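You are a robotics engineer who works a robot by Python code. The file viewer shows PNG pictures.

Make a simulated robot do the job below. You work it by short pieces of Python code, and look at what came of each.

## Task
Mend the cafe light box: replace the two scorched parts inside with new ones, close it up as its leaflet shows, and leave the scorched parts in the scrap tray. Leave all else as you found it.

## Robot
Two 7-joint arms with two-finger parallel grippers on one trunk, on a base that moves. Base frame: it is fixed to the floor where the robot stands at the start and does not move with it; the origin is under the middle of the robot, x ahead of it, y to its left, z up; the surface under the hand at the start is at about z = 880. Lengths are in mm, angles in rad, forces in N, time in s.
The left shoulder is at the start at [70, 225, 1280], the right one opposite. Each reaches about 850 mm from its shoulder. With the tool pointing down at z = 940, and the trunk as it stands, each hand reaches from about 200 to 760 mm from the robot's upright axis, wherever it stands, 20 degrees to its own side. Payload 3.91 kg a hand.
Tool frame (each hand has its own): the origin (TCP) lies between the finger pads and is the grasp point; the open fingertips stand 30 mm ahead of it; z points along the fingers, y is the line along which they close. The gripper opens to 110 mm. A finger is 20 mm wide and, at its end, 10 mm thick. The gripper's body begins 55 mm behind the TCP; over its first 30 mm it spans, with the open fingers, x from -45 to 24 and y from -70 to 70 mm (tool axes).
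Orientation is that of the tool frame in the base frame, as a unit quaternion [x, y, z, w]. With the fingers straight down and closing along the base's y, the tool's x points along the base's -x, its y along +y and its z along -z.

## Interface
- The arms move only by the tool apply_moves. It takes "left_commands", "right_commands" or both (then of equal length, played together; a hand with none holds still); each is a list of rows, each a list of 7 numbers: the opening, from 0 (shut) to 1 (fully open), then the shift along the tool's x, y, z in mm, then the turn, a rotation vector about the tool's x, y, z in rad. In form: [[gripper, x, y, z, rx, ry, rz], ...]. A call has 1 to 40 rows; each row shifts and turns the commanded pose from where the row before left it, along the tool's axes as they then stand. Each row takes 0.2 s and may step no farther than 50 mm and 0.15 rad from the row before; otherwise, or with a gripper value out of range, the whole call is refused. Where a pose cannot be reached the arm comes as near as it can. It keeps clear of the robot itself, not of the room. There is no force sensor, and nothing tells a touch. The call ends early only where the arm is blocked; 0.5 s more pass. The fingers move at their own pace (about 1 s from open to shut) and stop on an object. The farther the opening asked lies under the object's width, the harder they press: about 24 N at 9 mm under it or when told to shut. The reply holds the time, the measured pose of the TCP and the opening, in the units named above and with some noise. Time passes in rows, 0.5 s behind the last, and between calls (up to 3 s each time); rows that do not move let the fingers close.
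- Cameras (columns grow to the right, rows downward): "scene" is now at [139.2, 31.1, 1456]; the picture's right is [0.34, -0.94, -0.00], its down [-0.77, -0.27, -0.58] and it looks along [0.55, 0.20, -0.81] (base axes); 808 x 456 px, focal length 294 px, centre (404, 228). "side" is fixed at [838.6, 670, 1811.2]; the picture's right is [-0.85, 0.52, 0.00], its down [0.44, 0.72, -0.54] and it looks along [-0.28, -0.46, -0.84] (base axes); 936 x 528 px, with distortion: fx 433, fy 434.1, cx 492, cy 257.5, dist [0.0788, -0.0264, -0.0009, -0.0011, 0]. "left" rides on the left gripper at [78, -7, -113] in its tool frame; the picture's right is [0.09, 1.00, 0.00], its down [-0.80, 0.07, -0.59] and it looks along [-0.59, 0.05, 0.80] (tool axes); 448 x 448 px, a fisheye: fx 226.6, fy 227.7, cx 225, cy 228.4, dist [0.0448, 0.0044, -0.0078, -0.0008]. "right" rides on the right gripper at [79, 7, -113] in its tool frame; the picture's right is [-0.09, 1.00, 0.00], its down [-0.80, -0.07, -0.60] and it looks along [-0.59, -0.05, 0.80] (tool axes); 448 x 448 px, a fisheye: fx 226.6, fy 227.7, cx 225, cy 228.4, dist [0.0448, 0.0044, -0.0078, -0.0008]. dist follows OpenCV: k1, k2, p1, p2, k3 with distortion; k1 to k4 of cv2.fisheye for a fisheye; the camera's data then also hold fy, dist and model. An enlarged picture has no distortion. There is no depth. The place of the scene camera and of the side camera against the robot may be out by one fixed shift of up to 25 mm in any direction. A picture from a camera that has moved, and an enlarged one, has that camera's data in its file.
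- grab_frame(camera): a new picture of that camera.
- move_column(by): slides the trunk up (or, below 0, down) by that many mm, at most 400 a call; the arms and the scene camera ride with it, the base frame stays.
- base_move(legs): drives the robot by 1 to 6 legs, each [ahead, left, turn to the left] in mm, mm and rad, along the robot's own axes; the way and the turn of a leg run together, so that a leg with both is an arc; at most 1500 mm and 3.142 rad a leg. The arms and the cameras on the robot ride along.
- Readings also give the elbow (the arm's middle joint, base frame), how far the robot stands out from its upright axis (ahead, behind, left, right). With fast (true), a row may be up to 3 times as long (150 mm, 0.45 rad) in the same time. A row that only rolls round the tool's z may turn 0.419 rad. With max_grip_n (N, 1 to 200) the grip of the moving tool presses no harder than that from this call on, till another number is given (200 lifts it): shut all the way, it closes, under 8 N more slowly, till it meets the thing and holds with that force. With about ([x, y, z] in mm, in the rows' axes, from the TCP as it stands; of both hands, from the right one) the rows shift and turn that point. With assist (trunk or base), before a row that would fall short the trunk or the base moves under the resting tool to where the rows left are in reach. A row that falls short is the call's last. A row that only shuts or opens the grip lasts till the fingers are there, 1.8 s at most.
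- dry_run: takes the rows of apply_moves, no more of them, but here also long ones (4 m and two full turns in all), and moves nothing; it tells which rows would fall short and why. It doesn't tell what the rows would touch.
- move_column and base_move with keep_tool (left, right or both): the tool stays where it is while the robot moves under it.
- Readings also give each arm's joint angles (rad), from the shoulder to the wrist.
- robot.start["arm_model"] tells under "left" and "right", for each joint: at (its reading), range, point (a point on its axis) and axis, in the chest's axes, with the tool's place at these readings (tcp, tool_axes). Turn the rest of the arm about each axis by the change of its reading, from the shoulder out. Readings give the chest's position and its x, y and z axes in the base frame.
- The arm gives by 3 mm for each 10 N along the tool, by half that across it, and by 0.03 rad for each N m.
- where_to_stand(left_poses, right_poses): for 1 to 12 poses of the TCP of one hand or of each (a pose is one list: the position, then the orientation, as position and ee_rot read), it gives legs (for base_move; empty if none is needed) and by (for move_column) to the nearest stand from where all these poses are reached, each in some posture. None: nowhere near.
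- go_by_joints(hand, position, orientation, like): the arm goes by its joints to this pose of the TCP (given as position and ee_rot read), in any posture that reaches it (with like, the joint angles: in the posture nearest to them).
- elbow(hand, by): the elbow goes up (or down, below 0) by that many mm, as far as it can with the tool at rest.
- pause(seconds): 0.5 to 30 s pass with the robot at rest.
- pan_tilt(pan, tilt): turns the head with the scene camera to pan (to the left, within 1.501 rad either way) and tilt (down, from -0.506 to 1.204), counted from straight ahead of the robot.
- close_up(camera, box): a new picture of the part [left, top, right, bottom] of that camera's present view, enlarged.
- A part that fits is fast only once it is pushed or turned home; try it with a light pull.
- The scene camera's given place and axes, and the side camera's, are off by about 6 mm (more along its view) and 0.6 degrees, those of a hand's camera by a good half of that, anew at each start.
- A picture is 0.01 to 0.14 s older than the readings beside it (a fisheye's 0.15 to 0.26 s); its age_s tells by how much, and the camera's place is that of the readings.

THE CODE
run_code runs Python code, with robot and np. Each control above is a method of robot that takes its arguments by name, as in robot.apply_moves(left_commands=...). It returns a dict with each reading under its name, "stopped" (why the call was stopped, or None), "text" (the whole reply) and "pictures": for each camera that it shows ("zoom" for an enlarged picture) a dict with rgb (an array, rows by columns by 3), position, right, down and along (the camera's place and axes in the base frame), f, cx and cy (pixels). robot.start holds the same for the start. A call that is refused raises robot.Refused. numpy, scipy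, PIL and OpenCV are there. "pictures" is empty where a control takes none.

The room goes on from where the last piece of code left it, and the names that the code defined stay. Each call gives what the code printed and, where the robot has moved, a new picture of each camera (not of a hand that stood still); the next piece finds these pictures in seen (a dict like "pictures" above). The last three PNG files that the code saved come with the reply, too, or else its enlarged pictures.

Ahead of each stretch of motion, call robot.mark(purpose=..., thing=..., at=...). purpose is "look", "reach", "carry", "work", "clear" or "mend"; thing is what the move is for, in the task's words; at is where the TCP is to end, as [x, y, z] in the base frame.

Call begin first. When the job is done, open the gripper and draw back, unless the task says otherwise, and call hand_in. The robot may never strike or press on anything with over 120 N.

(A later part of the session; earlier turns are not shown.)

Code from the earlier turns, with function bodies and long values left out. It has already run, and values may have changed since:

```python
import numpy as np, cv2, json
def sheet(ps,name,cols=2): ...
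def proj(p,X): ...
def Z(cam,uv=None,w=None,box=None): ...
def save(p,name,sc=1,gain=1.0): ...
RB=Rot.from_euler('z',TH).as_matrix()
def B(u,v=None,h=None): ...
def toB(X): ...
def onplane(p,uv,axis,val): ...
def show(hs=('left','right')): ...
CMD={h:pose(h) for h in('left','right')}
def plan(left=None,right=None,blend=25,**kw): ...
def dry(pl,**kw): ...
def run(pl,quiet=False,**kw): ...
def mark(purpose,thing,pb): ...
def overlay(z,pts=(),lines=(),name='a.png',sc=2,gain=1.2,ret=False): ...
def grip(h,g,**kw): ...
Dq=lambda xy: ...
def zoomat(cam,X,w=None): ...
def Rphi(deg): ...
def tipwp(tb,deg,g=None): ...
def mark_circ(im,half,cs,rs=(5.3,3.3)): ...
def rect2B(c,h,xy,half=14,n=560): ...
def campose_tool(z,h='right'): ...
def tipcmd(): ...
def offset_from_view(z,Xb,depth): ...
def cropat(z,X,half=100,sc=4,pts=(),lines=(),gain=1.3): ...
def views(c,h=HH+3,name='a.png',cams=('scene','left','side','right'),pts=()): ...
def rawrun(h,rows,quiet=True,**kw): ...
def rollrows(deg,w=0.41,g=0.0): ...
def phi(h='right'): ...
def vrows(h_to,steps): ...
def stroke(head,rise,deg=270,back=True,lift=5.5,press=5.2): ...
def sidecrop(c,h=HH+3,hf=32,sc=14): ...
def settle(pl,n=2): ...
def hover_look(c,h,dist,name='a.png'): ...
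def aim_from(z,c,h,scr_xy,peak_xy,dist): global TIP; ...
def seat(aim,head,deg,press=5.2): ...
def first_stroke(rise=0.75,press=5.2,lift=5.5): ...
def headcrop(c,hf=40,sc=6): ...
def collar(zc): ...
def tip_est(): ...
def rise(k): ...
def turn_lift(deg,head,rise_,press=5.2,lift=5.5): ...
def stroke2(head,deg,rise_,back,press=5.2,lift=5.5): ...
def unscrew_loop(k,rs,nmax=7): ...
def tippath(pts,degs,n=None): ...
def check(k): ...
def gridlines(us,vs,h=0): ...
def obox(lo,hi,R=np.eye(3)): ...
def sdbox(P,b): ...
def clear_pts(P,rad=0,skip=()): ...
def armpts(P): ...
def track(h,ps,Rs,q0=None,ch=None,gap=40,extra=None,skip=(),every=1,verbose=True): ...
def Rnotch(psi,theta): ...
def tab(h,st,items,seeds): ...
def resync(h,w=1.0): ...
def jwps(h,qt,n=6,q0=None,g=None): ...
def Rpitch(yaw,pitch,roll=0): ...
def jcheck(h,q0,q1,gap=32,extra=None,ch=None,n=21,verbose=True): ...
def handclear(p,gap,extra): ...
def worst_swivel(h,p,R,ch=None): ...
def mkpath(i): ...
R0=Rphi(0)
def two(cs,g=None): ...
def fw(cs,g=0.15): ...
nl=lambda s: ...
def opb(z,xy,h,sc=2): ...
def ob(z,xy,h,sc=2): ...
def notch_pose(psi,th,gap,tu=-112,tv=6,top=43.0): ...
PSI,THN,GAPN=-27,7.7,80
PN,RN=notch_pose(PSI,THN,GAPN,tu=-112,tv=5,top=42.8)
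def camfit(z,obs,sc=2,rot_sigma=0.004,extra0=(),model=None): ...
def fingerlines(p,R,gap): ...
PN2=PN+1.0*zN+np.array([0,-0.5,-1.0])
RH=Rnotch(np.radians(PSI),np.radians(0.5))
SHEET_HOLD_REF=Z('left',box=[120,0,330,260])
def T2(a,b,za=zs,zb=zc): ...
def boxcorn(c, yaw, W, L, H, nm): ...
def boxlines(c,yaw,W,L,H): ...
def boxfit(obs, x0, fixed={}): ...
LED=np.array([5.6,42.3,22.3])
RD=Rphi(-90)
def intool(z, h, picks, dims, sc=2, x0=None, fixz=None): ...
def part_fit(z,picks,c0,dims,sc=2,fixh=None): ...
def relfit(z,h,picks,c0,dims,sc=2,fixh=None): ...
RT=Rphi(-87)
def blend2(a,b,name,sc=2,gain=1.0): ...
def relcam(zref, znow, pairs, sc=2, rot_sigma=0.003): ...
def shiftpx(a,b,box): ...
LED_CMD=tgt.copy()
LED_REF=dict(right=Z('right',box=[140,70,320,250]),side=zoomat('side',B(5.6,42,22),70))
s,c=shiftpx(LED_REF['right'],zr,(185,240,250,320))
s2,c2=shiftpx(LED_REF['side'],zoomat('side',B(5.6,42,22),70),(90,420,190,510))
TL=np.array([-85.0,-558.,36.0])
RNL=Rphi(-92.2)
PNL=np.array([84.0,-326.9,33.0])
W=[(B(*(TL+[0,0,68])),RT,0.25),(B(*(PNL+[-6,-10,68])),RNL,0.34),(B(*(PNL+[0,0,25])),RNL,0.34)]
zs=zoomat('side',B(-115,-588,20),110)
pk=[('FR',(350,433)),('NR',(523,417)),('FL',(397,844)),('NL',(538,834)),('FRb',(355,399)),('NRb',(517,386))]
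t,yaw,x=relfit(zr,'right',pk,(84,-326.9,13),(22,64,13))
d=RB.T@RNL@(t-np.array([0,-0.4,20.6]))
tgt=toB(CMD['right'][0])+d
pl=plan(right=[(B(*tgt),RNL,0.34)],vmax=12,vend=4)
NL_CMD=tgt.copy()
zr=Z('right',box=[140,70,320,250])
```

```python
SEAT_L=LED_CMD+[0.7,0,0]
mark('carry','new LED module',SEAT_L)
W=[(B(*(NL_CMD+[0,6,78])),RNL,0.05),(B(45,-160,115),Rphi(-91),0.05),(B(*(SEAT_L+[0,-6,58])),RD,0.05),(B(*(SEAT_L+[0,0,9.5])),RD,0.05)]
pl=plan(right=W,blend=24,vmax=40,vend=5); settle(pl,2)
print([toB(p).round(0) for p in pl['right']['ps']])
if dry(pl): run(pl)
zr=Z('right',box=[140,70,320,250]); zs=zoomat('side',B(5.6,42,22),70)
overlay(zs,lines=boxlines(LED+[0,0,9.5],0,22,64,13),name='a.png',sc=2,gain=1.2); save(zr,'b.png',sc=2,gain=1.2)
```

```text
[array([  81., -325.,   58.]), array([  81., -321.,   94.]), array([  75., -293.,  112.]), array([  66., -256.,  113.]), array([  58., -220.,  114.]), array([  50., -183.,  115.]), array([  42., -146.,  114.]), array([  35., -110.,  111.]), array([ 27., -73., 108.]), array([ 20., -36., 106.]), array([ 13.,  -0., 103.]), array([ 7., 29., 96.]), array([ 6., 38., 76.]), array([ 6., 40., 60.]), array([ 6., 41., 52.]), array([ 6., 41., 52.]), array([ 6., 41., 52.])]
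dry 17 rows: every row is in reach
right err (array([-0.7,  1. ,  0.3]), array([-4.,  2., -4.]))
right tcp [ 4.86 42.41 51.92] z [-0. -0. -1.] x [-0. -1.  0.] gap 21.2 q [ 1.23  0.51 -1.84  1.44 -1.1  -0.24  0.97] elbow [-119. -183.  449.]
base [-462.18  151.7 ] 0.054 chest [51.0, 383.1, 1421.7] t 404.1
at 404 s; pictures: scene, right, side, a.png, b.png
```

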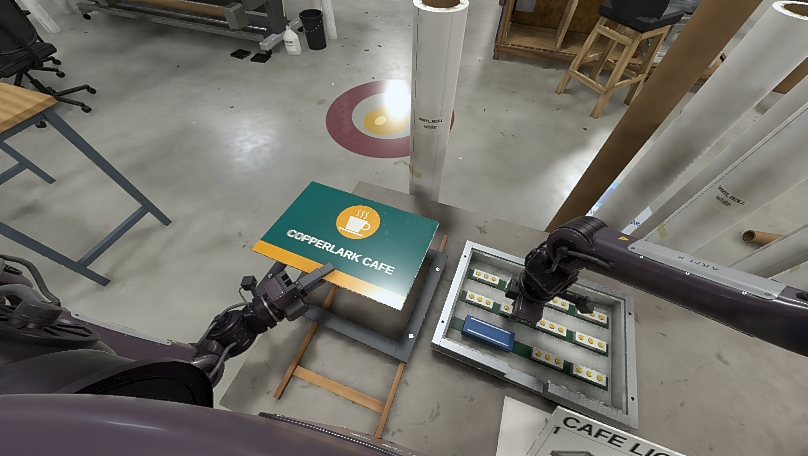

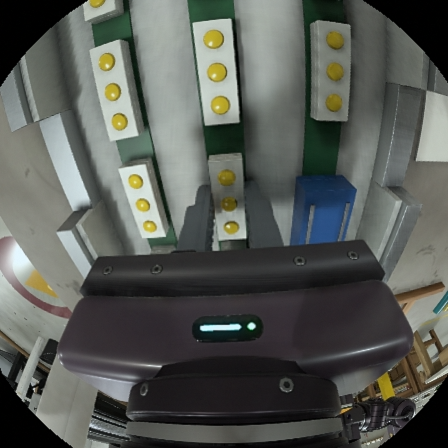

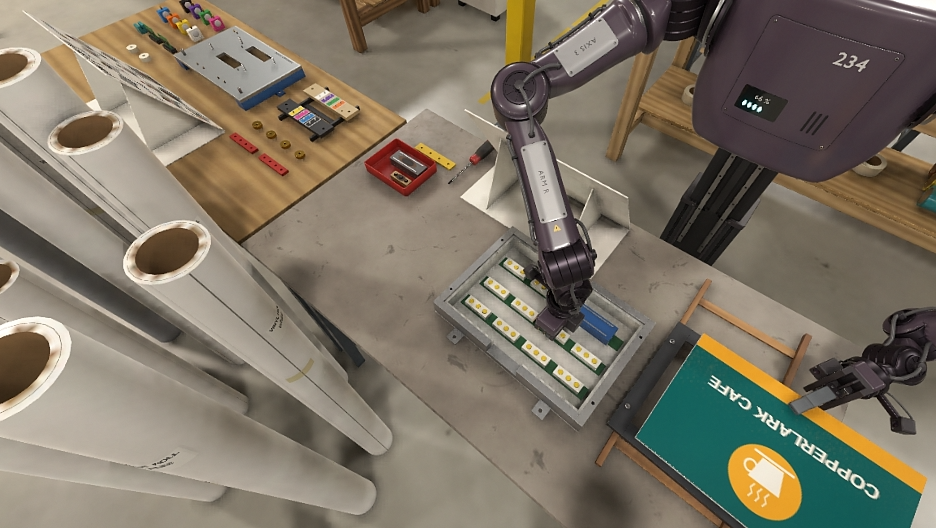

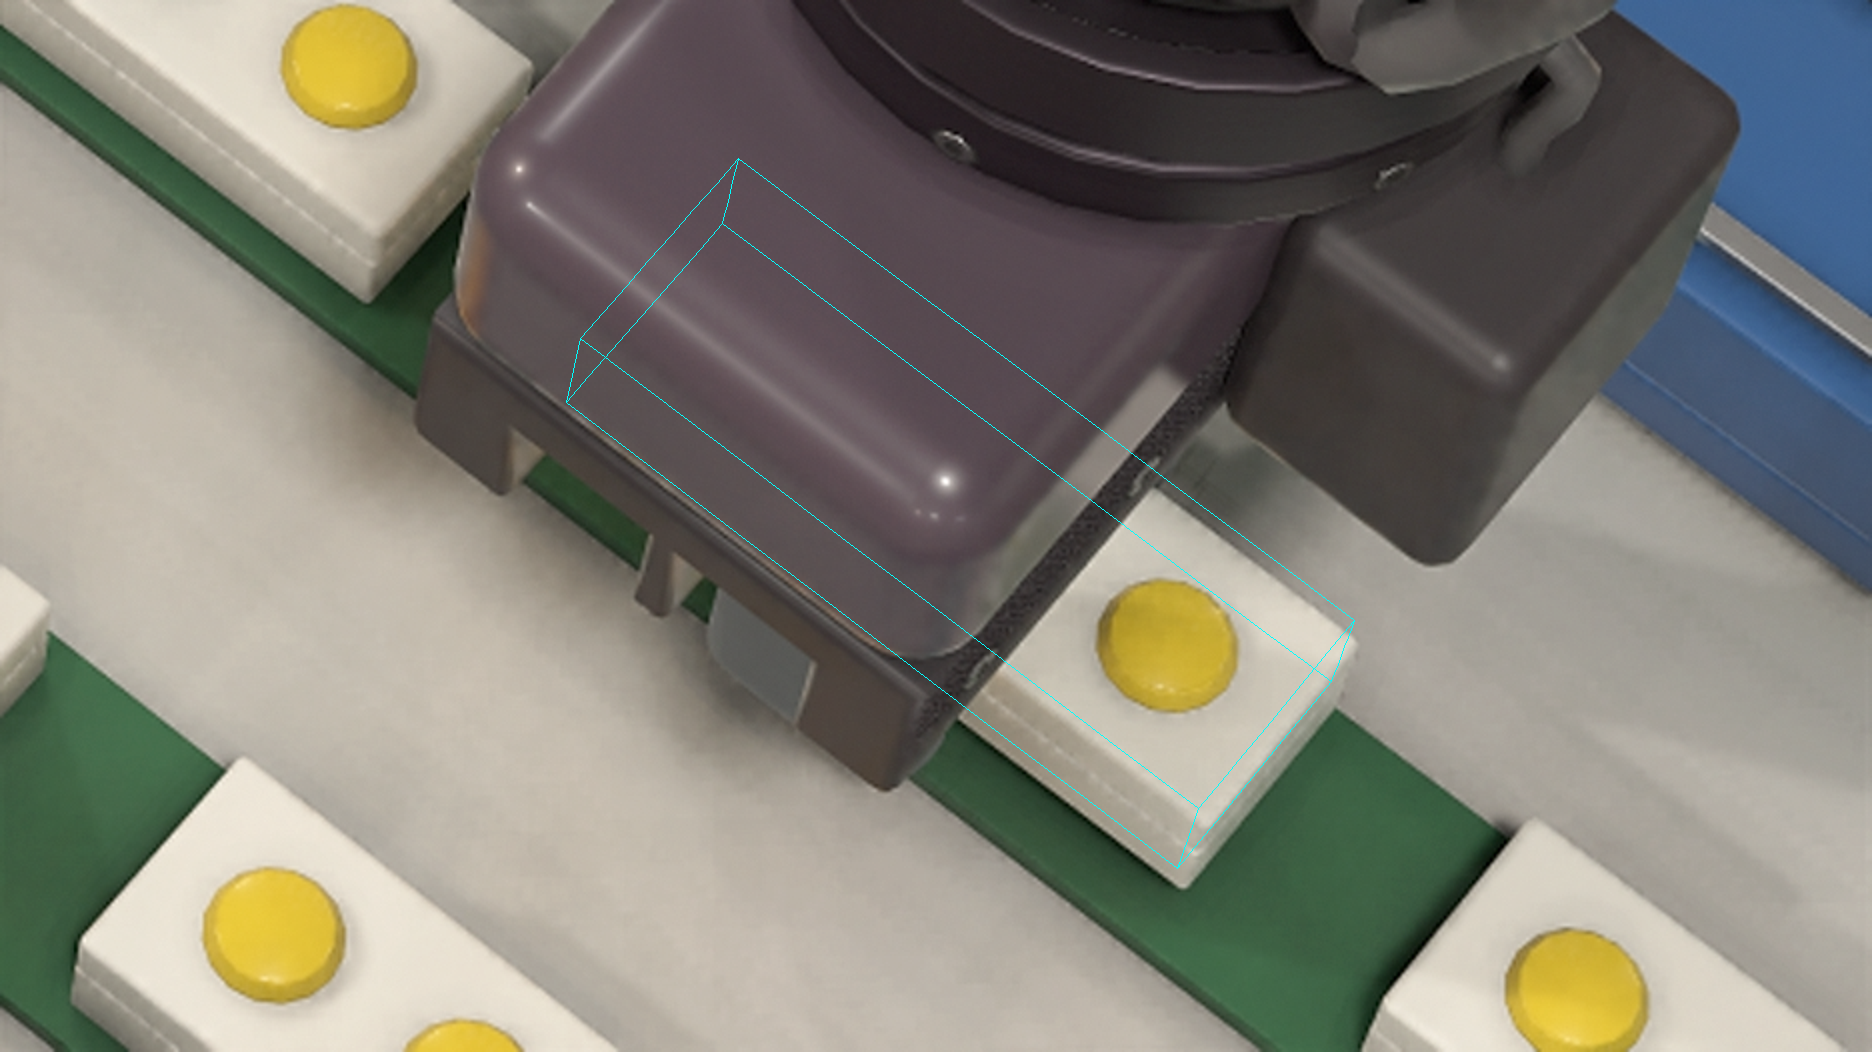

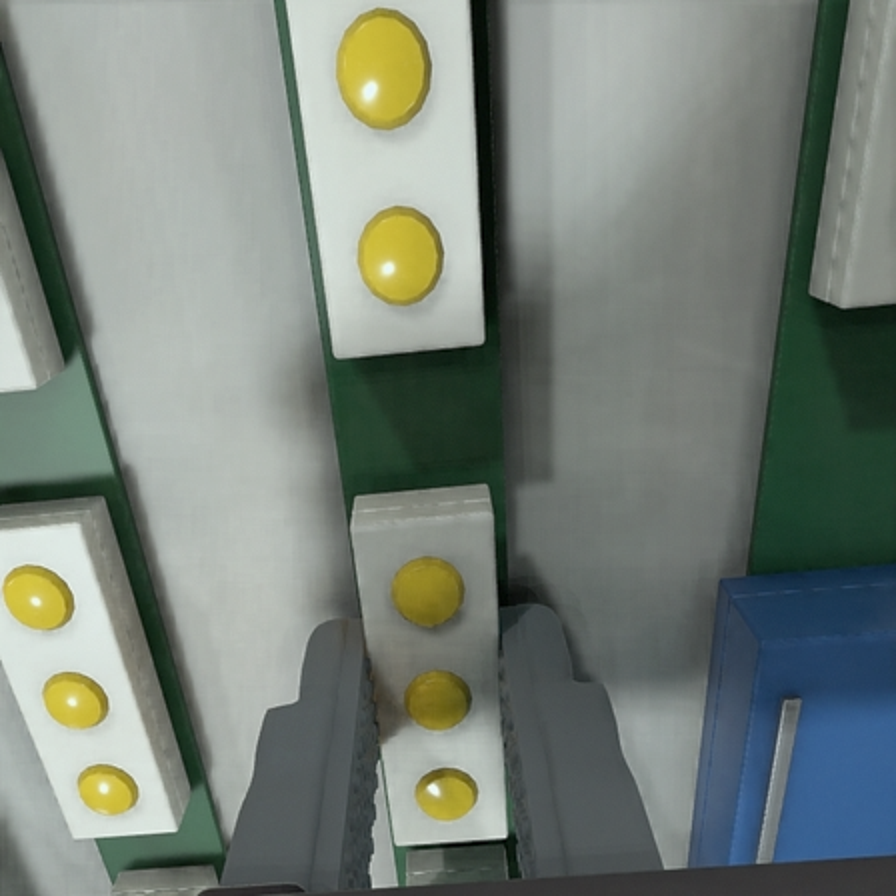

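```python
pairs=[((384,78),(384,68),24),((401,273),(401,256),24),((331,380),(334,360),22.3),((489,366),(485,345),22.3),((62,727),(75,700),24),((97,817),(108,790),24),((27,622),(39,598),24),((60,865),(75,838),22.3),((169,859),(179,831),22.3),((864,330),(842,309),22.3),((729,605),(720,579),9.5),((804,733),(791,700),35.5)]
x,e=relcam(LED_REF['right'],zr,pairs); print('cam shift',x[:3].round(2),np.round(x[3:]*1000,1),e)
cp=toB(LED_REF['right']['position']); sh=x[:3]+np.cross(x[3:],np.array([5.6,42.3,10])-cp); print('shift at part foot',sh.round(2))
old=[(1143,667),(1331,663),(1160,908)]; new=[(1168,646),(1359,642),(1184,889)]
for dh in (6,7,8,9):
    print(dh,[ (onplane(zs,np.array(b)/2,2,h+dh)-onplane(LED_REF['side'],np.array(a)/2,2,h))[:2].round(2) for a,b,h in zip(old,new,(24,22.3,9.4))])
```

```text
cam shift [0.14 1.18 7.94] [ 0.1  2.3 -4.9] 0.98351908522007
shift at part foot [0.19 1.17 7.94]
6 [array([-0.3 ,  1.35]), array([-0.41,  1.47]), array([-0.2 ,  1.32])]
7 [array([0.14, 1.5 ]), array([0.04, 1.61]), array([0.21, 1.45])]
8 [array([0.57, 1.64]), array([0.49, 1.74]), array([0.63, 1.58])]
9 [array([1.  , 1.79]), array([0.93, 1.87]), array([1.04, 1.71])]
at 404 s; pictures: none, as the robot has not moved
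```

```python
H0=toB(CMD['right'][0]); SEAT_L=H0+[-0.35,-1.4,-7.7]
mark('work','new LED module',SEAT_L)
pl=plan(right=[(B(*(SEAT_L+[0,0,7.2])),RD,0.05),(B(*(SEAT_L+[0,0,-2.5])),RD,0.05)],vmax=1.8,vend=1.5,blend=1)
print([toB(p).round(1) for p in pl['right']['ps']]); run(pl)
zr=Z('right',box=[140,70,320,250]); zs=zoomat('side',B(5.6,42,22),70)
bl=[(530,295,615,375),(560,400,620,465),(630,310,680,365)]
print([shiftpx(LED_REF['side'],zs,b) for b in bl])
blend2(LED_REF['side'],zs,'a.png',gain=1.2); blend2(LED_REF['right'],zr,'b.png',gain=1.2)
```

```text
[array([ 5.2, 40.3, 50.7]), array([ 5.2, 40.1, 49.2]), array([ 5.2, 40.1, 47.6]), array([ 5.2, 40.1, 46.1]), array([ 5.2, 40.1, 44.5]), array([ 5.2, 40.1, 42.9]), array([ 5.2, 40.1, 41.4])]
right err (array([0.2, 1.1, 2.2]), array([-4.,  2., -4.]))
right tcp [ 5.42 41.19 43.62] z [-0. -0. -1.] x [-0. -1.  0.] gap 21.2 q [ 1.22  0.5  -1.85  1.42 -1.07 -0.24  0.95] elbow [-119. -183.  443.]
base [-462.15  151.79] 0.054 chest [50.2, 384.3, 1421.2] t 405.7
[(array([-0.16, -0.46]), 0.7), (array([0.28, 0.2 ]), 0.83), (array([-0.11,  0.11]), 0.82)]
at 406 s; pictures: scene, right, side, a.png, b.png
```

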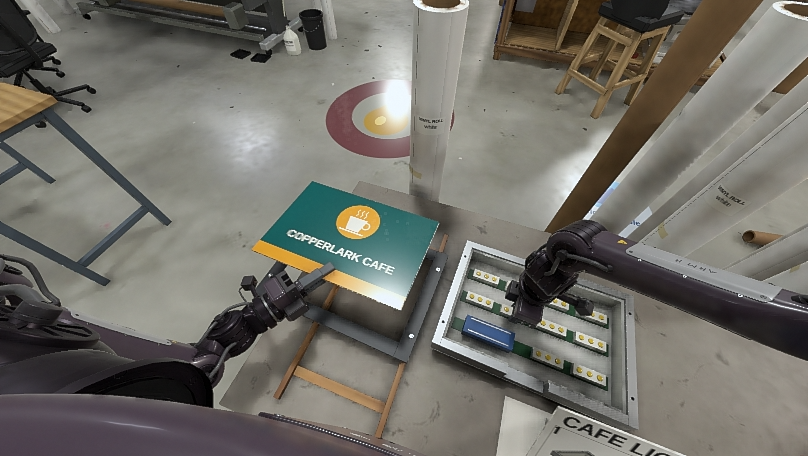

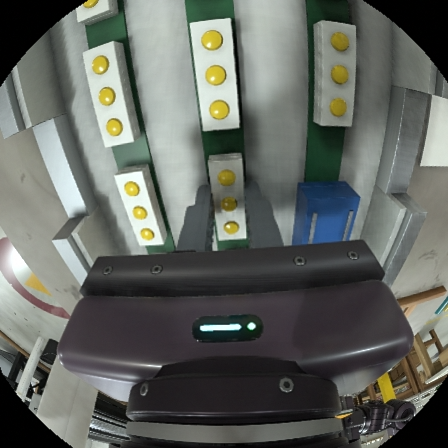

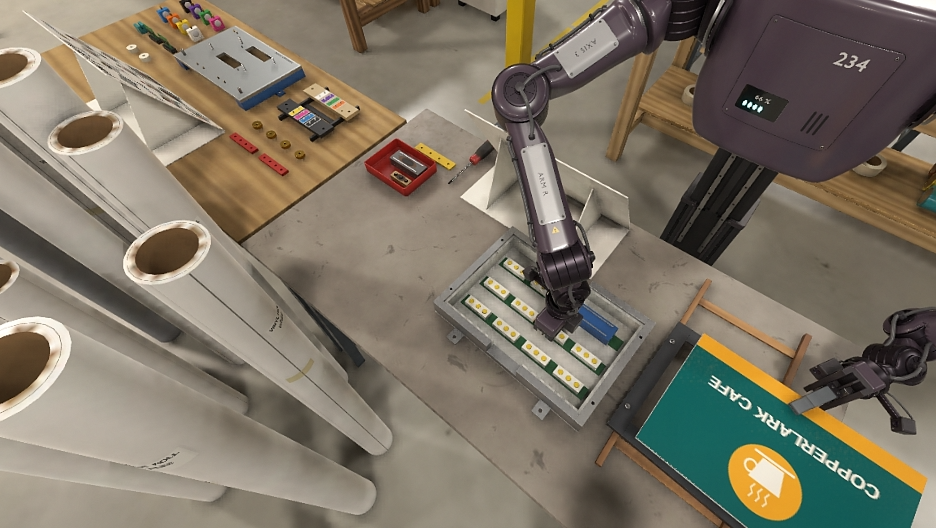

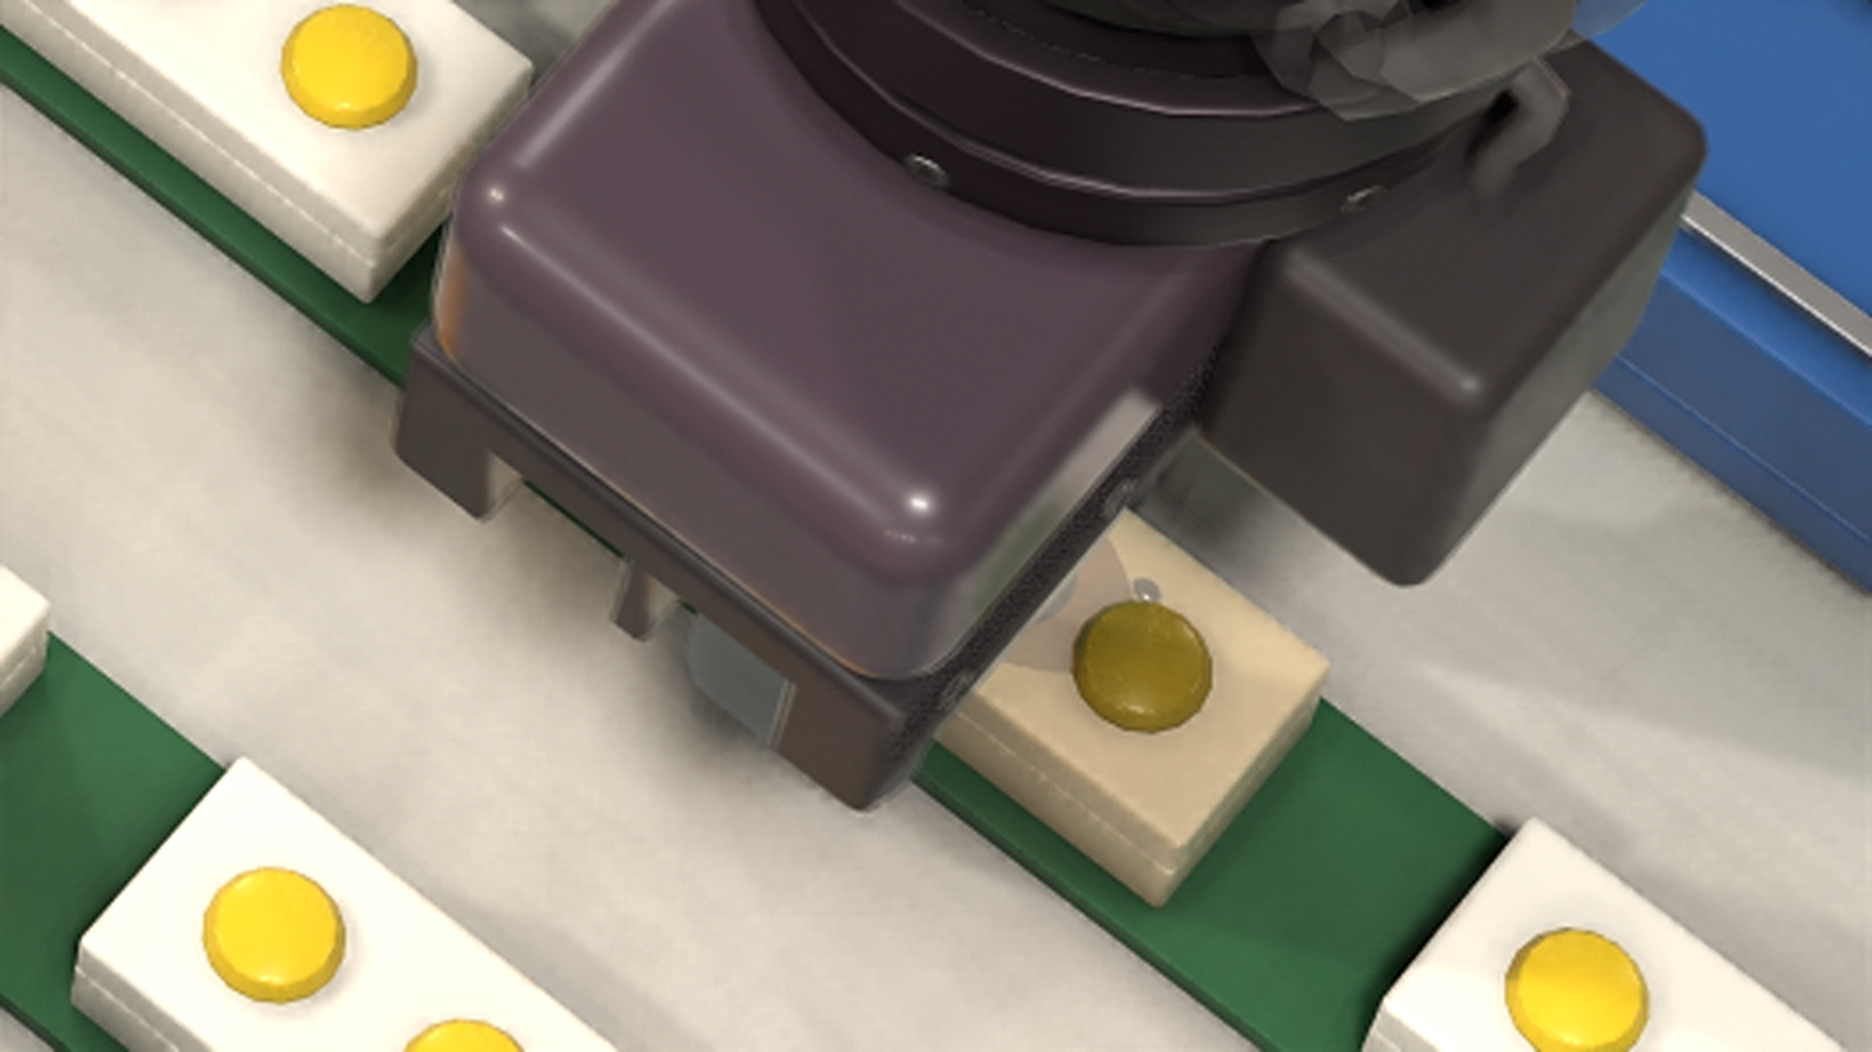

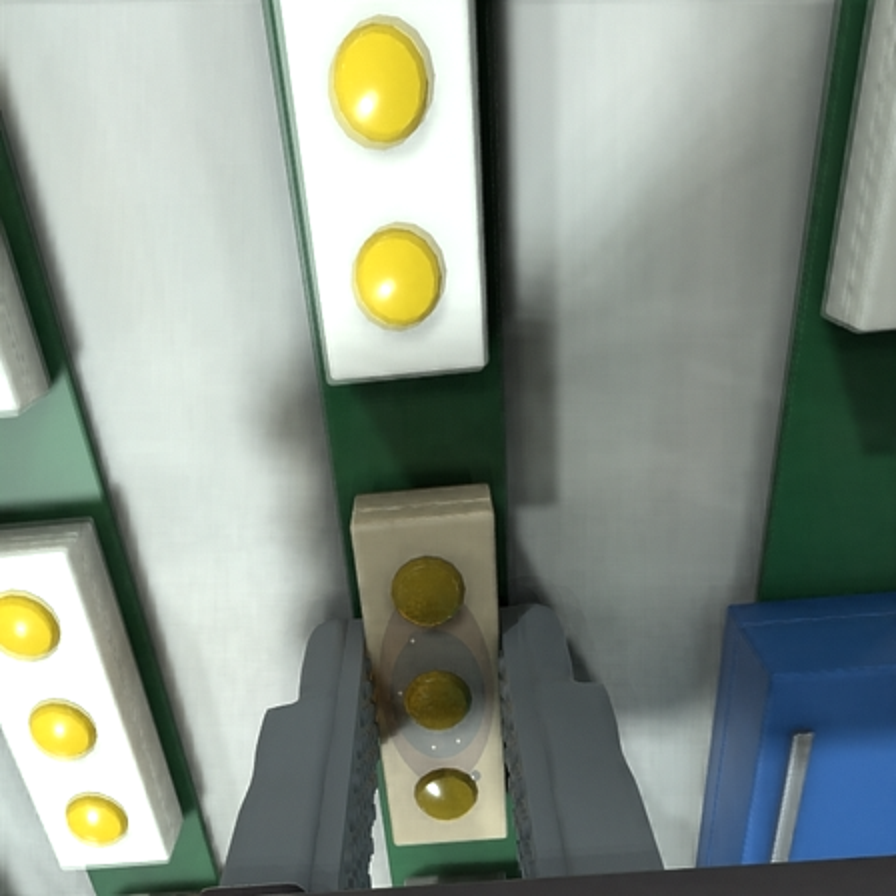

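```python
zs0=zs
pl=plan(right=[(B(*(SEAT_L+[0,0,-5.5])),RD,0.05)],vmax=2,vend=1.5); settle(pl,1); run(pl)
z1=zoomat('side',B(5.6,42,22),70); print('pushed',[shiftpx(zs0,z1,b) for b in bl])
pl=plan(right=[(B(*(SEAT_L+[0,0,1.6])),RD,0.05)],vmax=2.5,vend=1.5); run(pl)
z2=zoomat('side',B(5.6,42,22),70); print('pulled',[shiftpx(zs0,z2,b) for b in bl])
print('1 mm up =',proj(z2,B(5,70,23))-proj(z2,B(5,70,22))); save(z2,'a.png')
```

```text
right err (array([0.2, 1. , 5.2]), array([-4.,  2., -4.]))
right tcp [ 5.39 41.09 43.62] z [-0. -0. -1.] x [-0. -1.  0.] gap 21.2 q [ 1.22  0.5  -1.85  1.41 -1.07 -0.24  0.95] elbow [-119. -182.  444.]
base [-462.18  151.7 ] 0.054 chest [49.0, 383.4, 1421.8] t 406.5
pushed [(array([0.09, 0.45]), 0.96), (array([0.2 , 0.49]), 0.96), (array([-0.01,  0.25]), 0.98)]
right err (array([ 0.2,  1.1, -1.9]), array([-4.,  2., -4.]))
right tcp [ 5.42 41.19 43.62] z [-0. -0. -1.] x [-0. -1.  0.] gap 21.2 q [ 1.22  0.51 -1.85  1.42 -1.08 -0.24  0.96] elbow [-118. -186.  445.]
base [-462.18  151.7 ] 0.054 chest [52.1, 383.7, 1420.6] t 407.3
pulled [(array([0.  , 0.51]), 0.95), (array([0.14, 0.48]), 0.95), (array([-0.04,  0.24]), 0.98)]
1 mm up = [[ 0.84 -2.34]]
at 407 s; pictures: scene, side, a.png
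```

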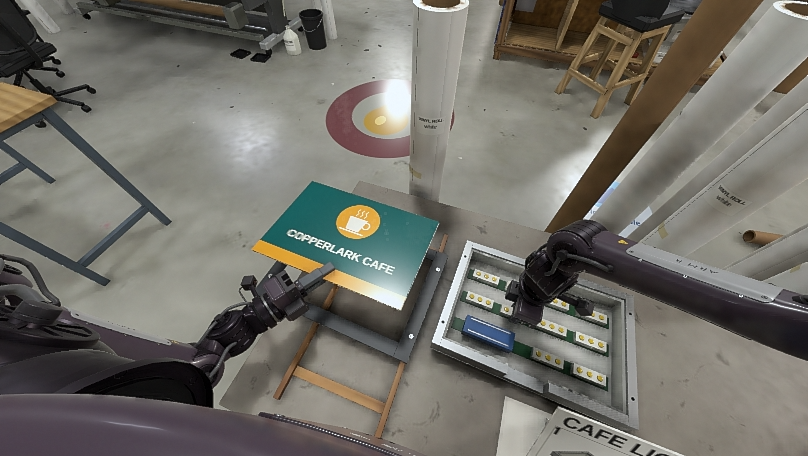

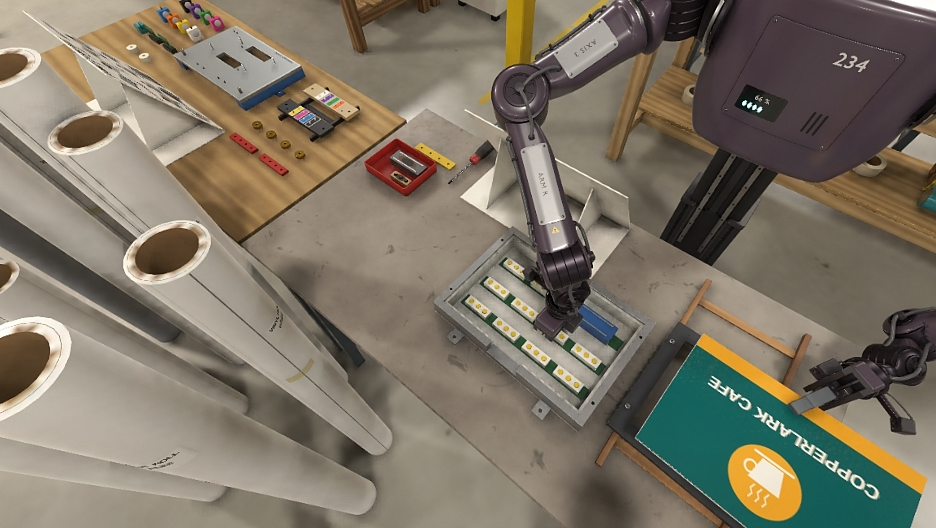

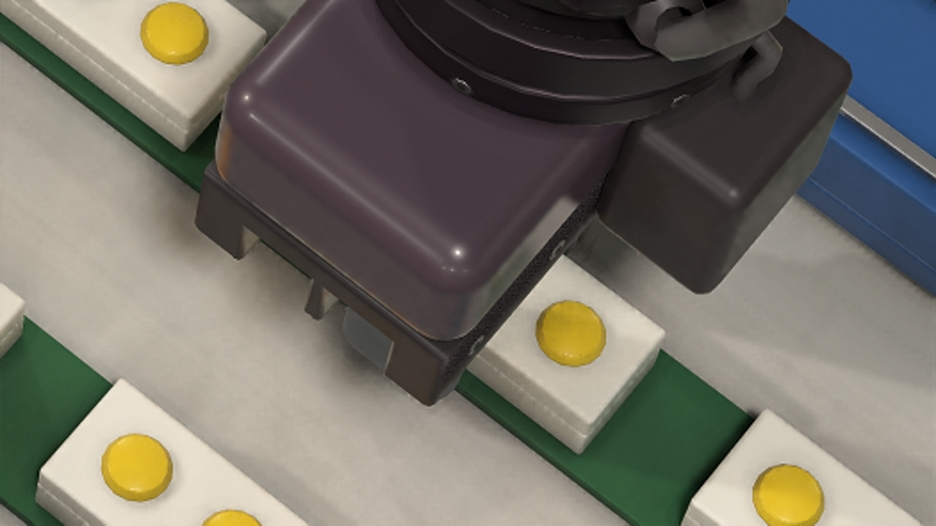

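```python
PW=np.array([45.,10,238])
mark('clear','new LED module',PW)
grip('right',0.32)
W=[(B(*(SEAT_L+[0,0,45])),RD,0.32),(B(*PW),R0,0.42)]
pl=plan(right=W,blend=14,vend=8)
print([toB(p).round(0) for p in pl['right']['ps']])
if dry(pl): run(pl)
zr=Z('right',box=[40,30,410,250]); save(zr,'a.png',sc=3)
zs=Z('side',box=[420,215,670,440]); save(zs,'b.png',sc=2)
sheet([SHEET_HOLD_REF,Z('left',box=[120,0,330,260])],'c.png')
```

```text
[array([ 5., 40., 71.]), array([ 7., 38., 97.]), array([ 11.,  36., 109.]), array([ 14.,  33., 122.]), array([ 17.,  31., 135.]), array([ 21.,  28., 148.]), array([ 24.,  26., 160.]), array([ 28.,  23., 173.]), array([ 31.,  21., 186.]), array([ 34.,  18., 198.]), array([ 38.,  15., 211.]), array([ 40.,  13., 221.]), array([ 43.,  12., 229.]), array([ 44.,  11., 235.]), array([ 45.,  10., 238.])]
dry 15 rows: every row is in reach
right err (array([ 0.1, -1.1, -1. ]), array([-0.3, -2. ,  2.3]))
right tcp [ 45.15   8.87 237.02] z [ 0. -0. -1.] x [1. 0. 0.] gap 46.2 q [ 1.77  0.62 -1.98  1.68 -1.26  0.13 -0.47] elbow [-121. -215.  589.]
base [-462.18  151.7 ] 0.054 chest [51.3, 382.7, 1421.0] t 412.6
at 413 s; pictures: scene, right, side, a.png, b.png, c.png
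```

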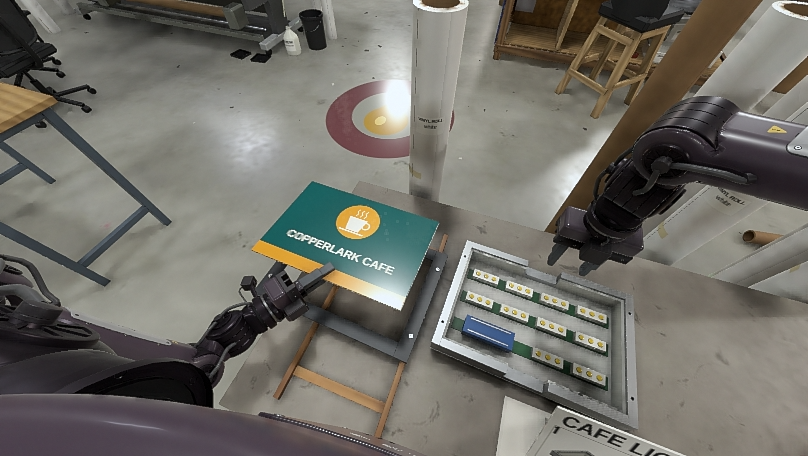

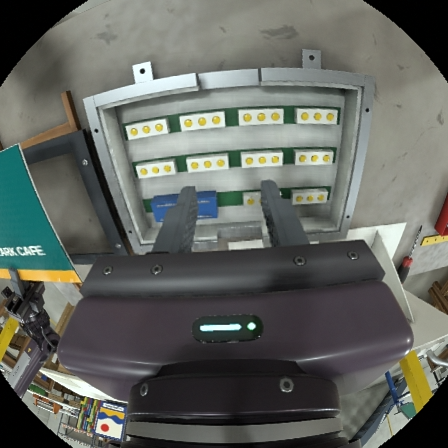

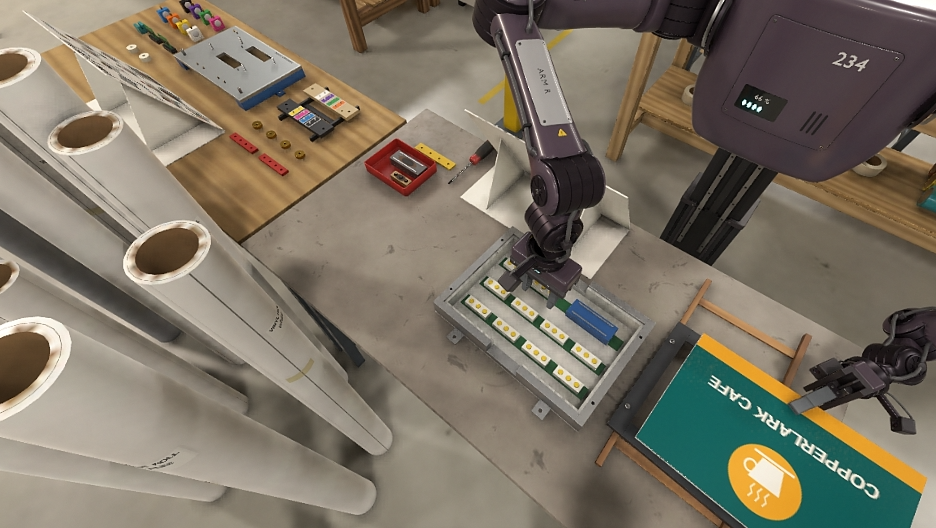

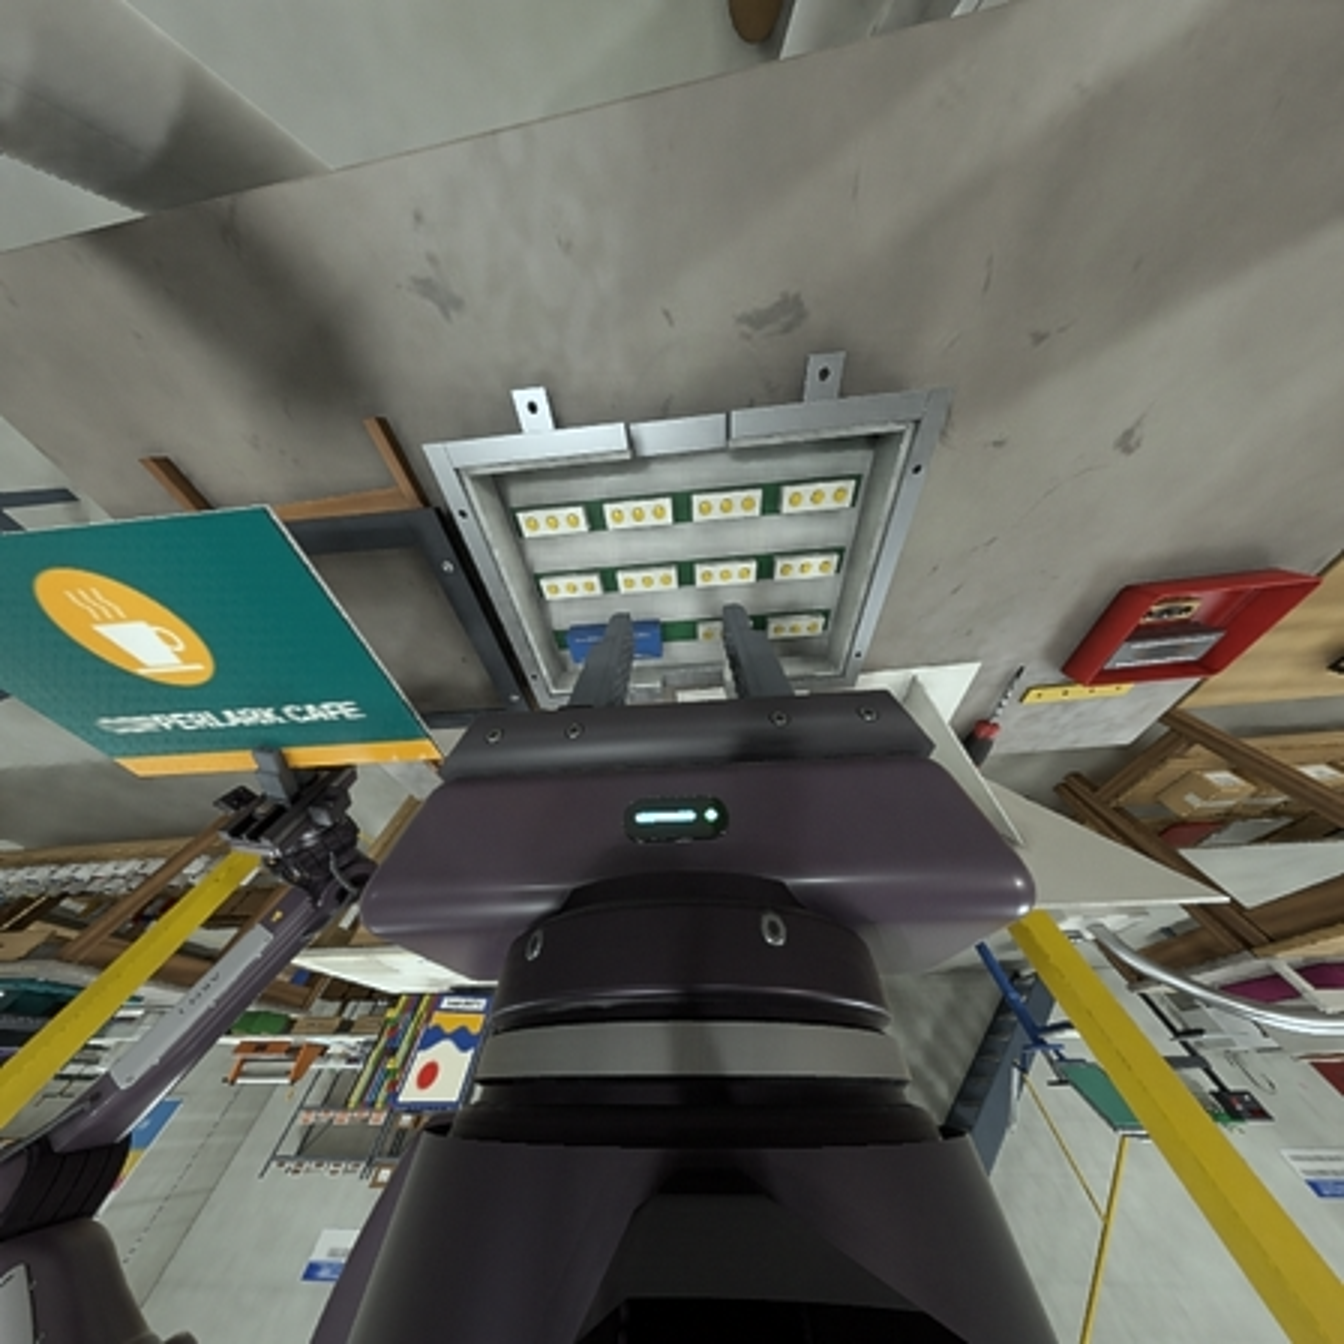

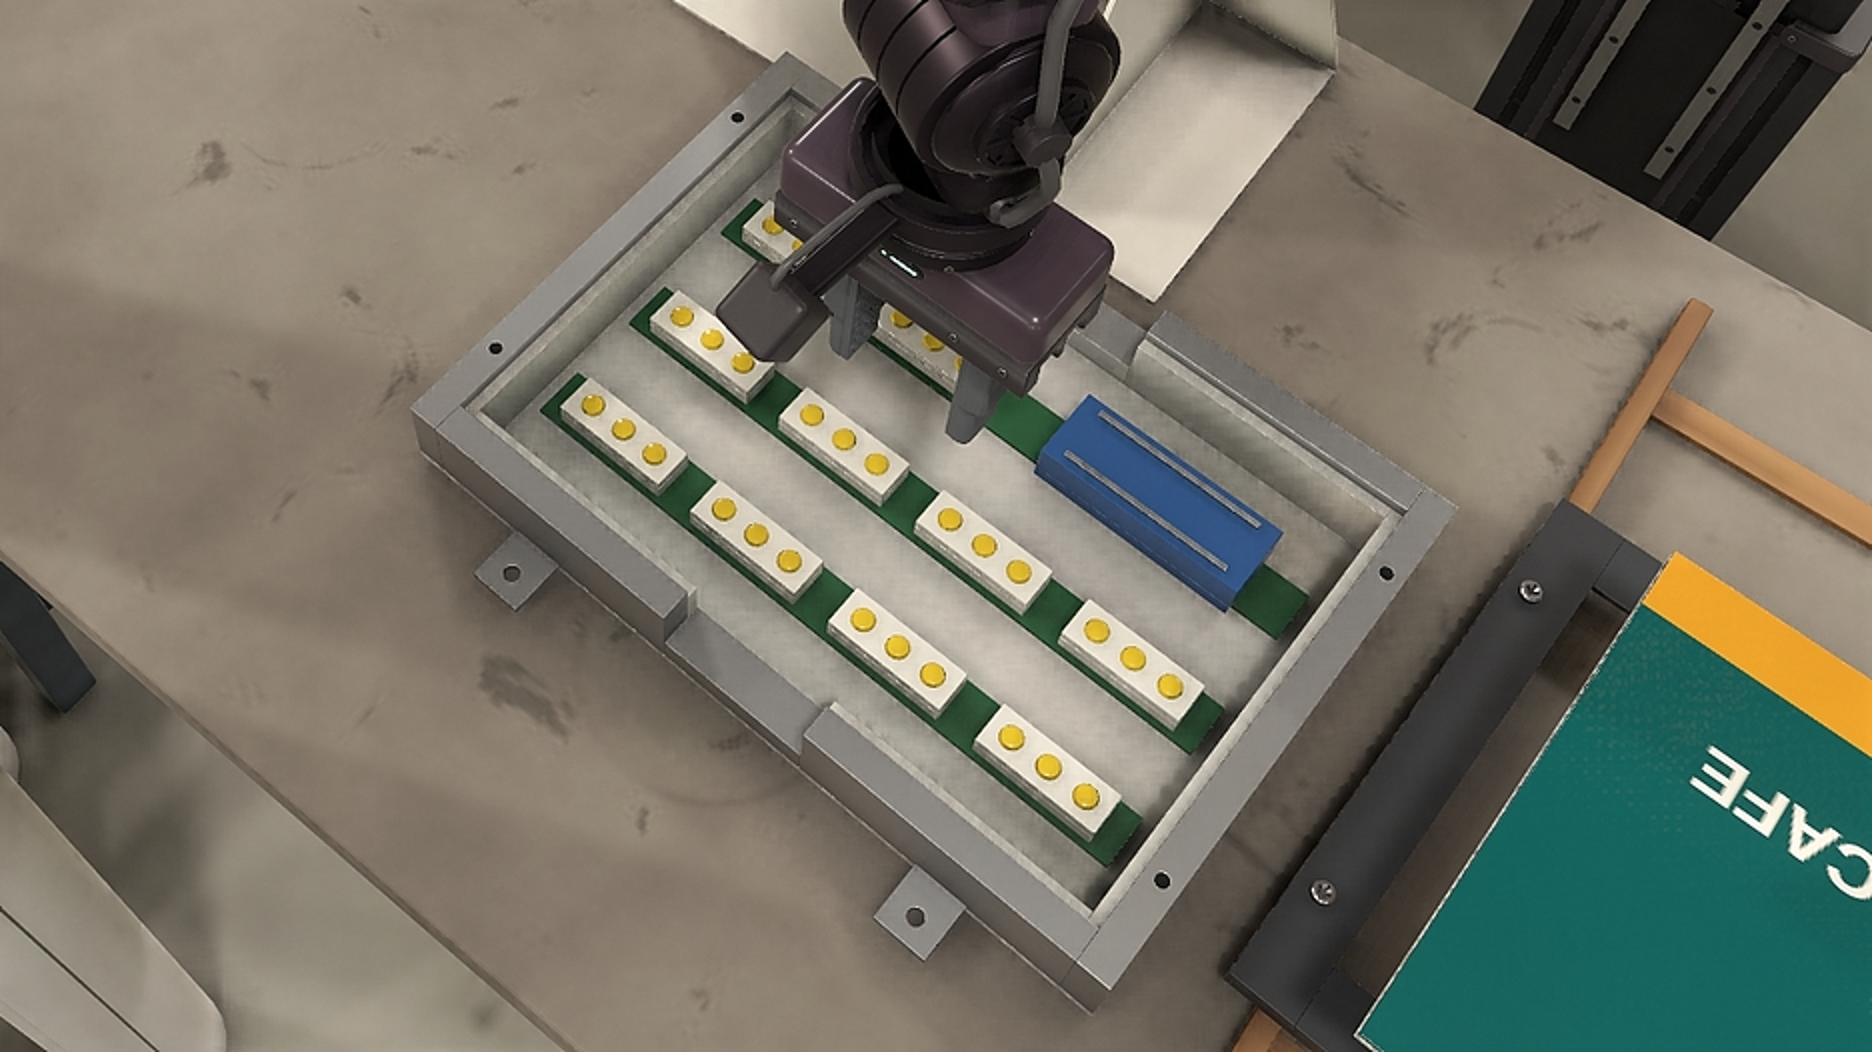

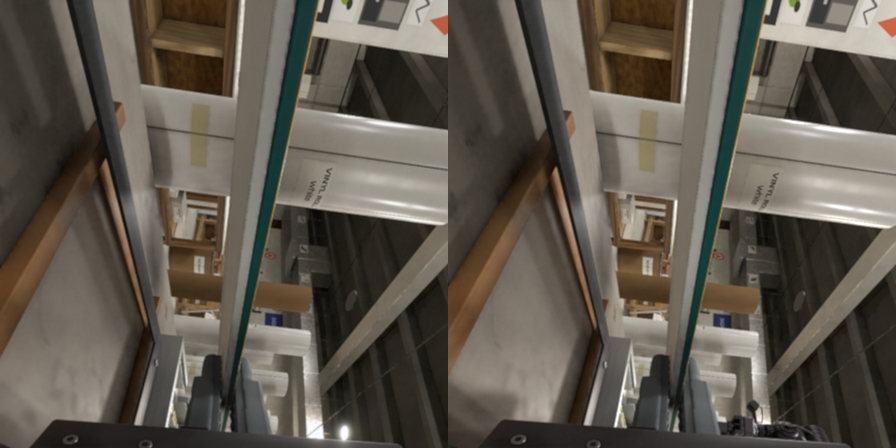

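```python
mark('carry','graphic and diffuser',PN2)
W=[(B(-120,250,135),RH,0.0),(B(-115,35,128),Rnotch(np.radians(PSI),np.radians(6)),0.0),(B(*(PN2+[-2,0,27])),RN,0.0)]
pl=plan(left=W,blend=24,vmax=28,vend=4); settle(pl,2)
print([toB(p).round(0) for p in pl['left']['ps'][-8:]])
if dry(pl): run(pl)
def sheetviews():
    V=dict(sFL=zoomat('side',B(124,184,58),50),sFR=zoomat('side',B(124,-184,58),50),sNL=zoomat('side',B(-124,184,90),50),rFL=zoomat('right',B(124,184,58),50),rFR=zoomat('right',B(124,-184,58),50),cNL=zoomat('scene',B(-124,184,90),50),cNR=zoomat('scene',B(-124,-184,90),50),cFL=zoomat('scene',B(124,184,58),50))
    return V
V=sheetviews()
sheet([V['sFL'],V['sFR'],V['sNL'],V['sNL']],'a.png'); 
from PIL import Image
im=np.hstack([V['rFL']['rgb'],V['rFR']['rgb']]); save(im,'b.png',sc=2)
sheet([V['cNL'],V['cNR'],V['cFL'],V['cFL']],'c.png')
```

```text
[array([-117.,  103.,  130.]), array([-116.,   75.,  129.]), array([-115.,   48.,  128.]), array([-114.,   25.,  120.]), array([-114.,   11.,  112.]), array([-113.,    4.,  108.]), array([-113.,    4.,  108.]), array([-113.,    4.,  108.])]
dry 20 rows: every row is in reach
left err (array([-0.9, -1.9, -0.4]), array([ 2.4, 20.3, -4.7]))
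left tcp [-114.01    2.15  107.22] z [ 0.88 -0.46 -0.14] x [ 0.45  0.89 -0.07] gap 5.6 q [ 0.16  0.1  -1.65  1.35  1.05 -0.11 -1.14] elbow [-358.  389.  247.]
base [-462.18  151.7 ] 0.054 chest [52.1, 379.8, 1422.0] t 416.7
at 417 s; pictures: scene, left, side, a.png, b.png, c.png
```

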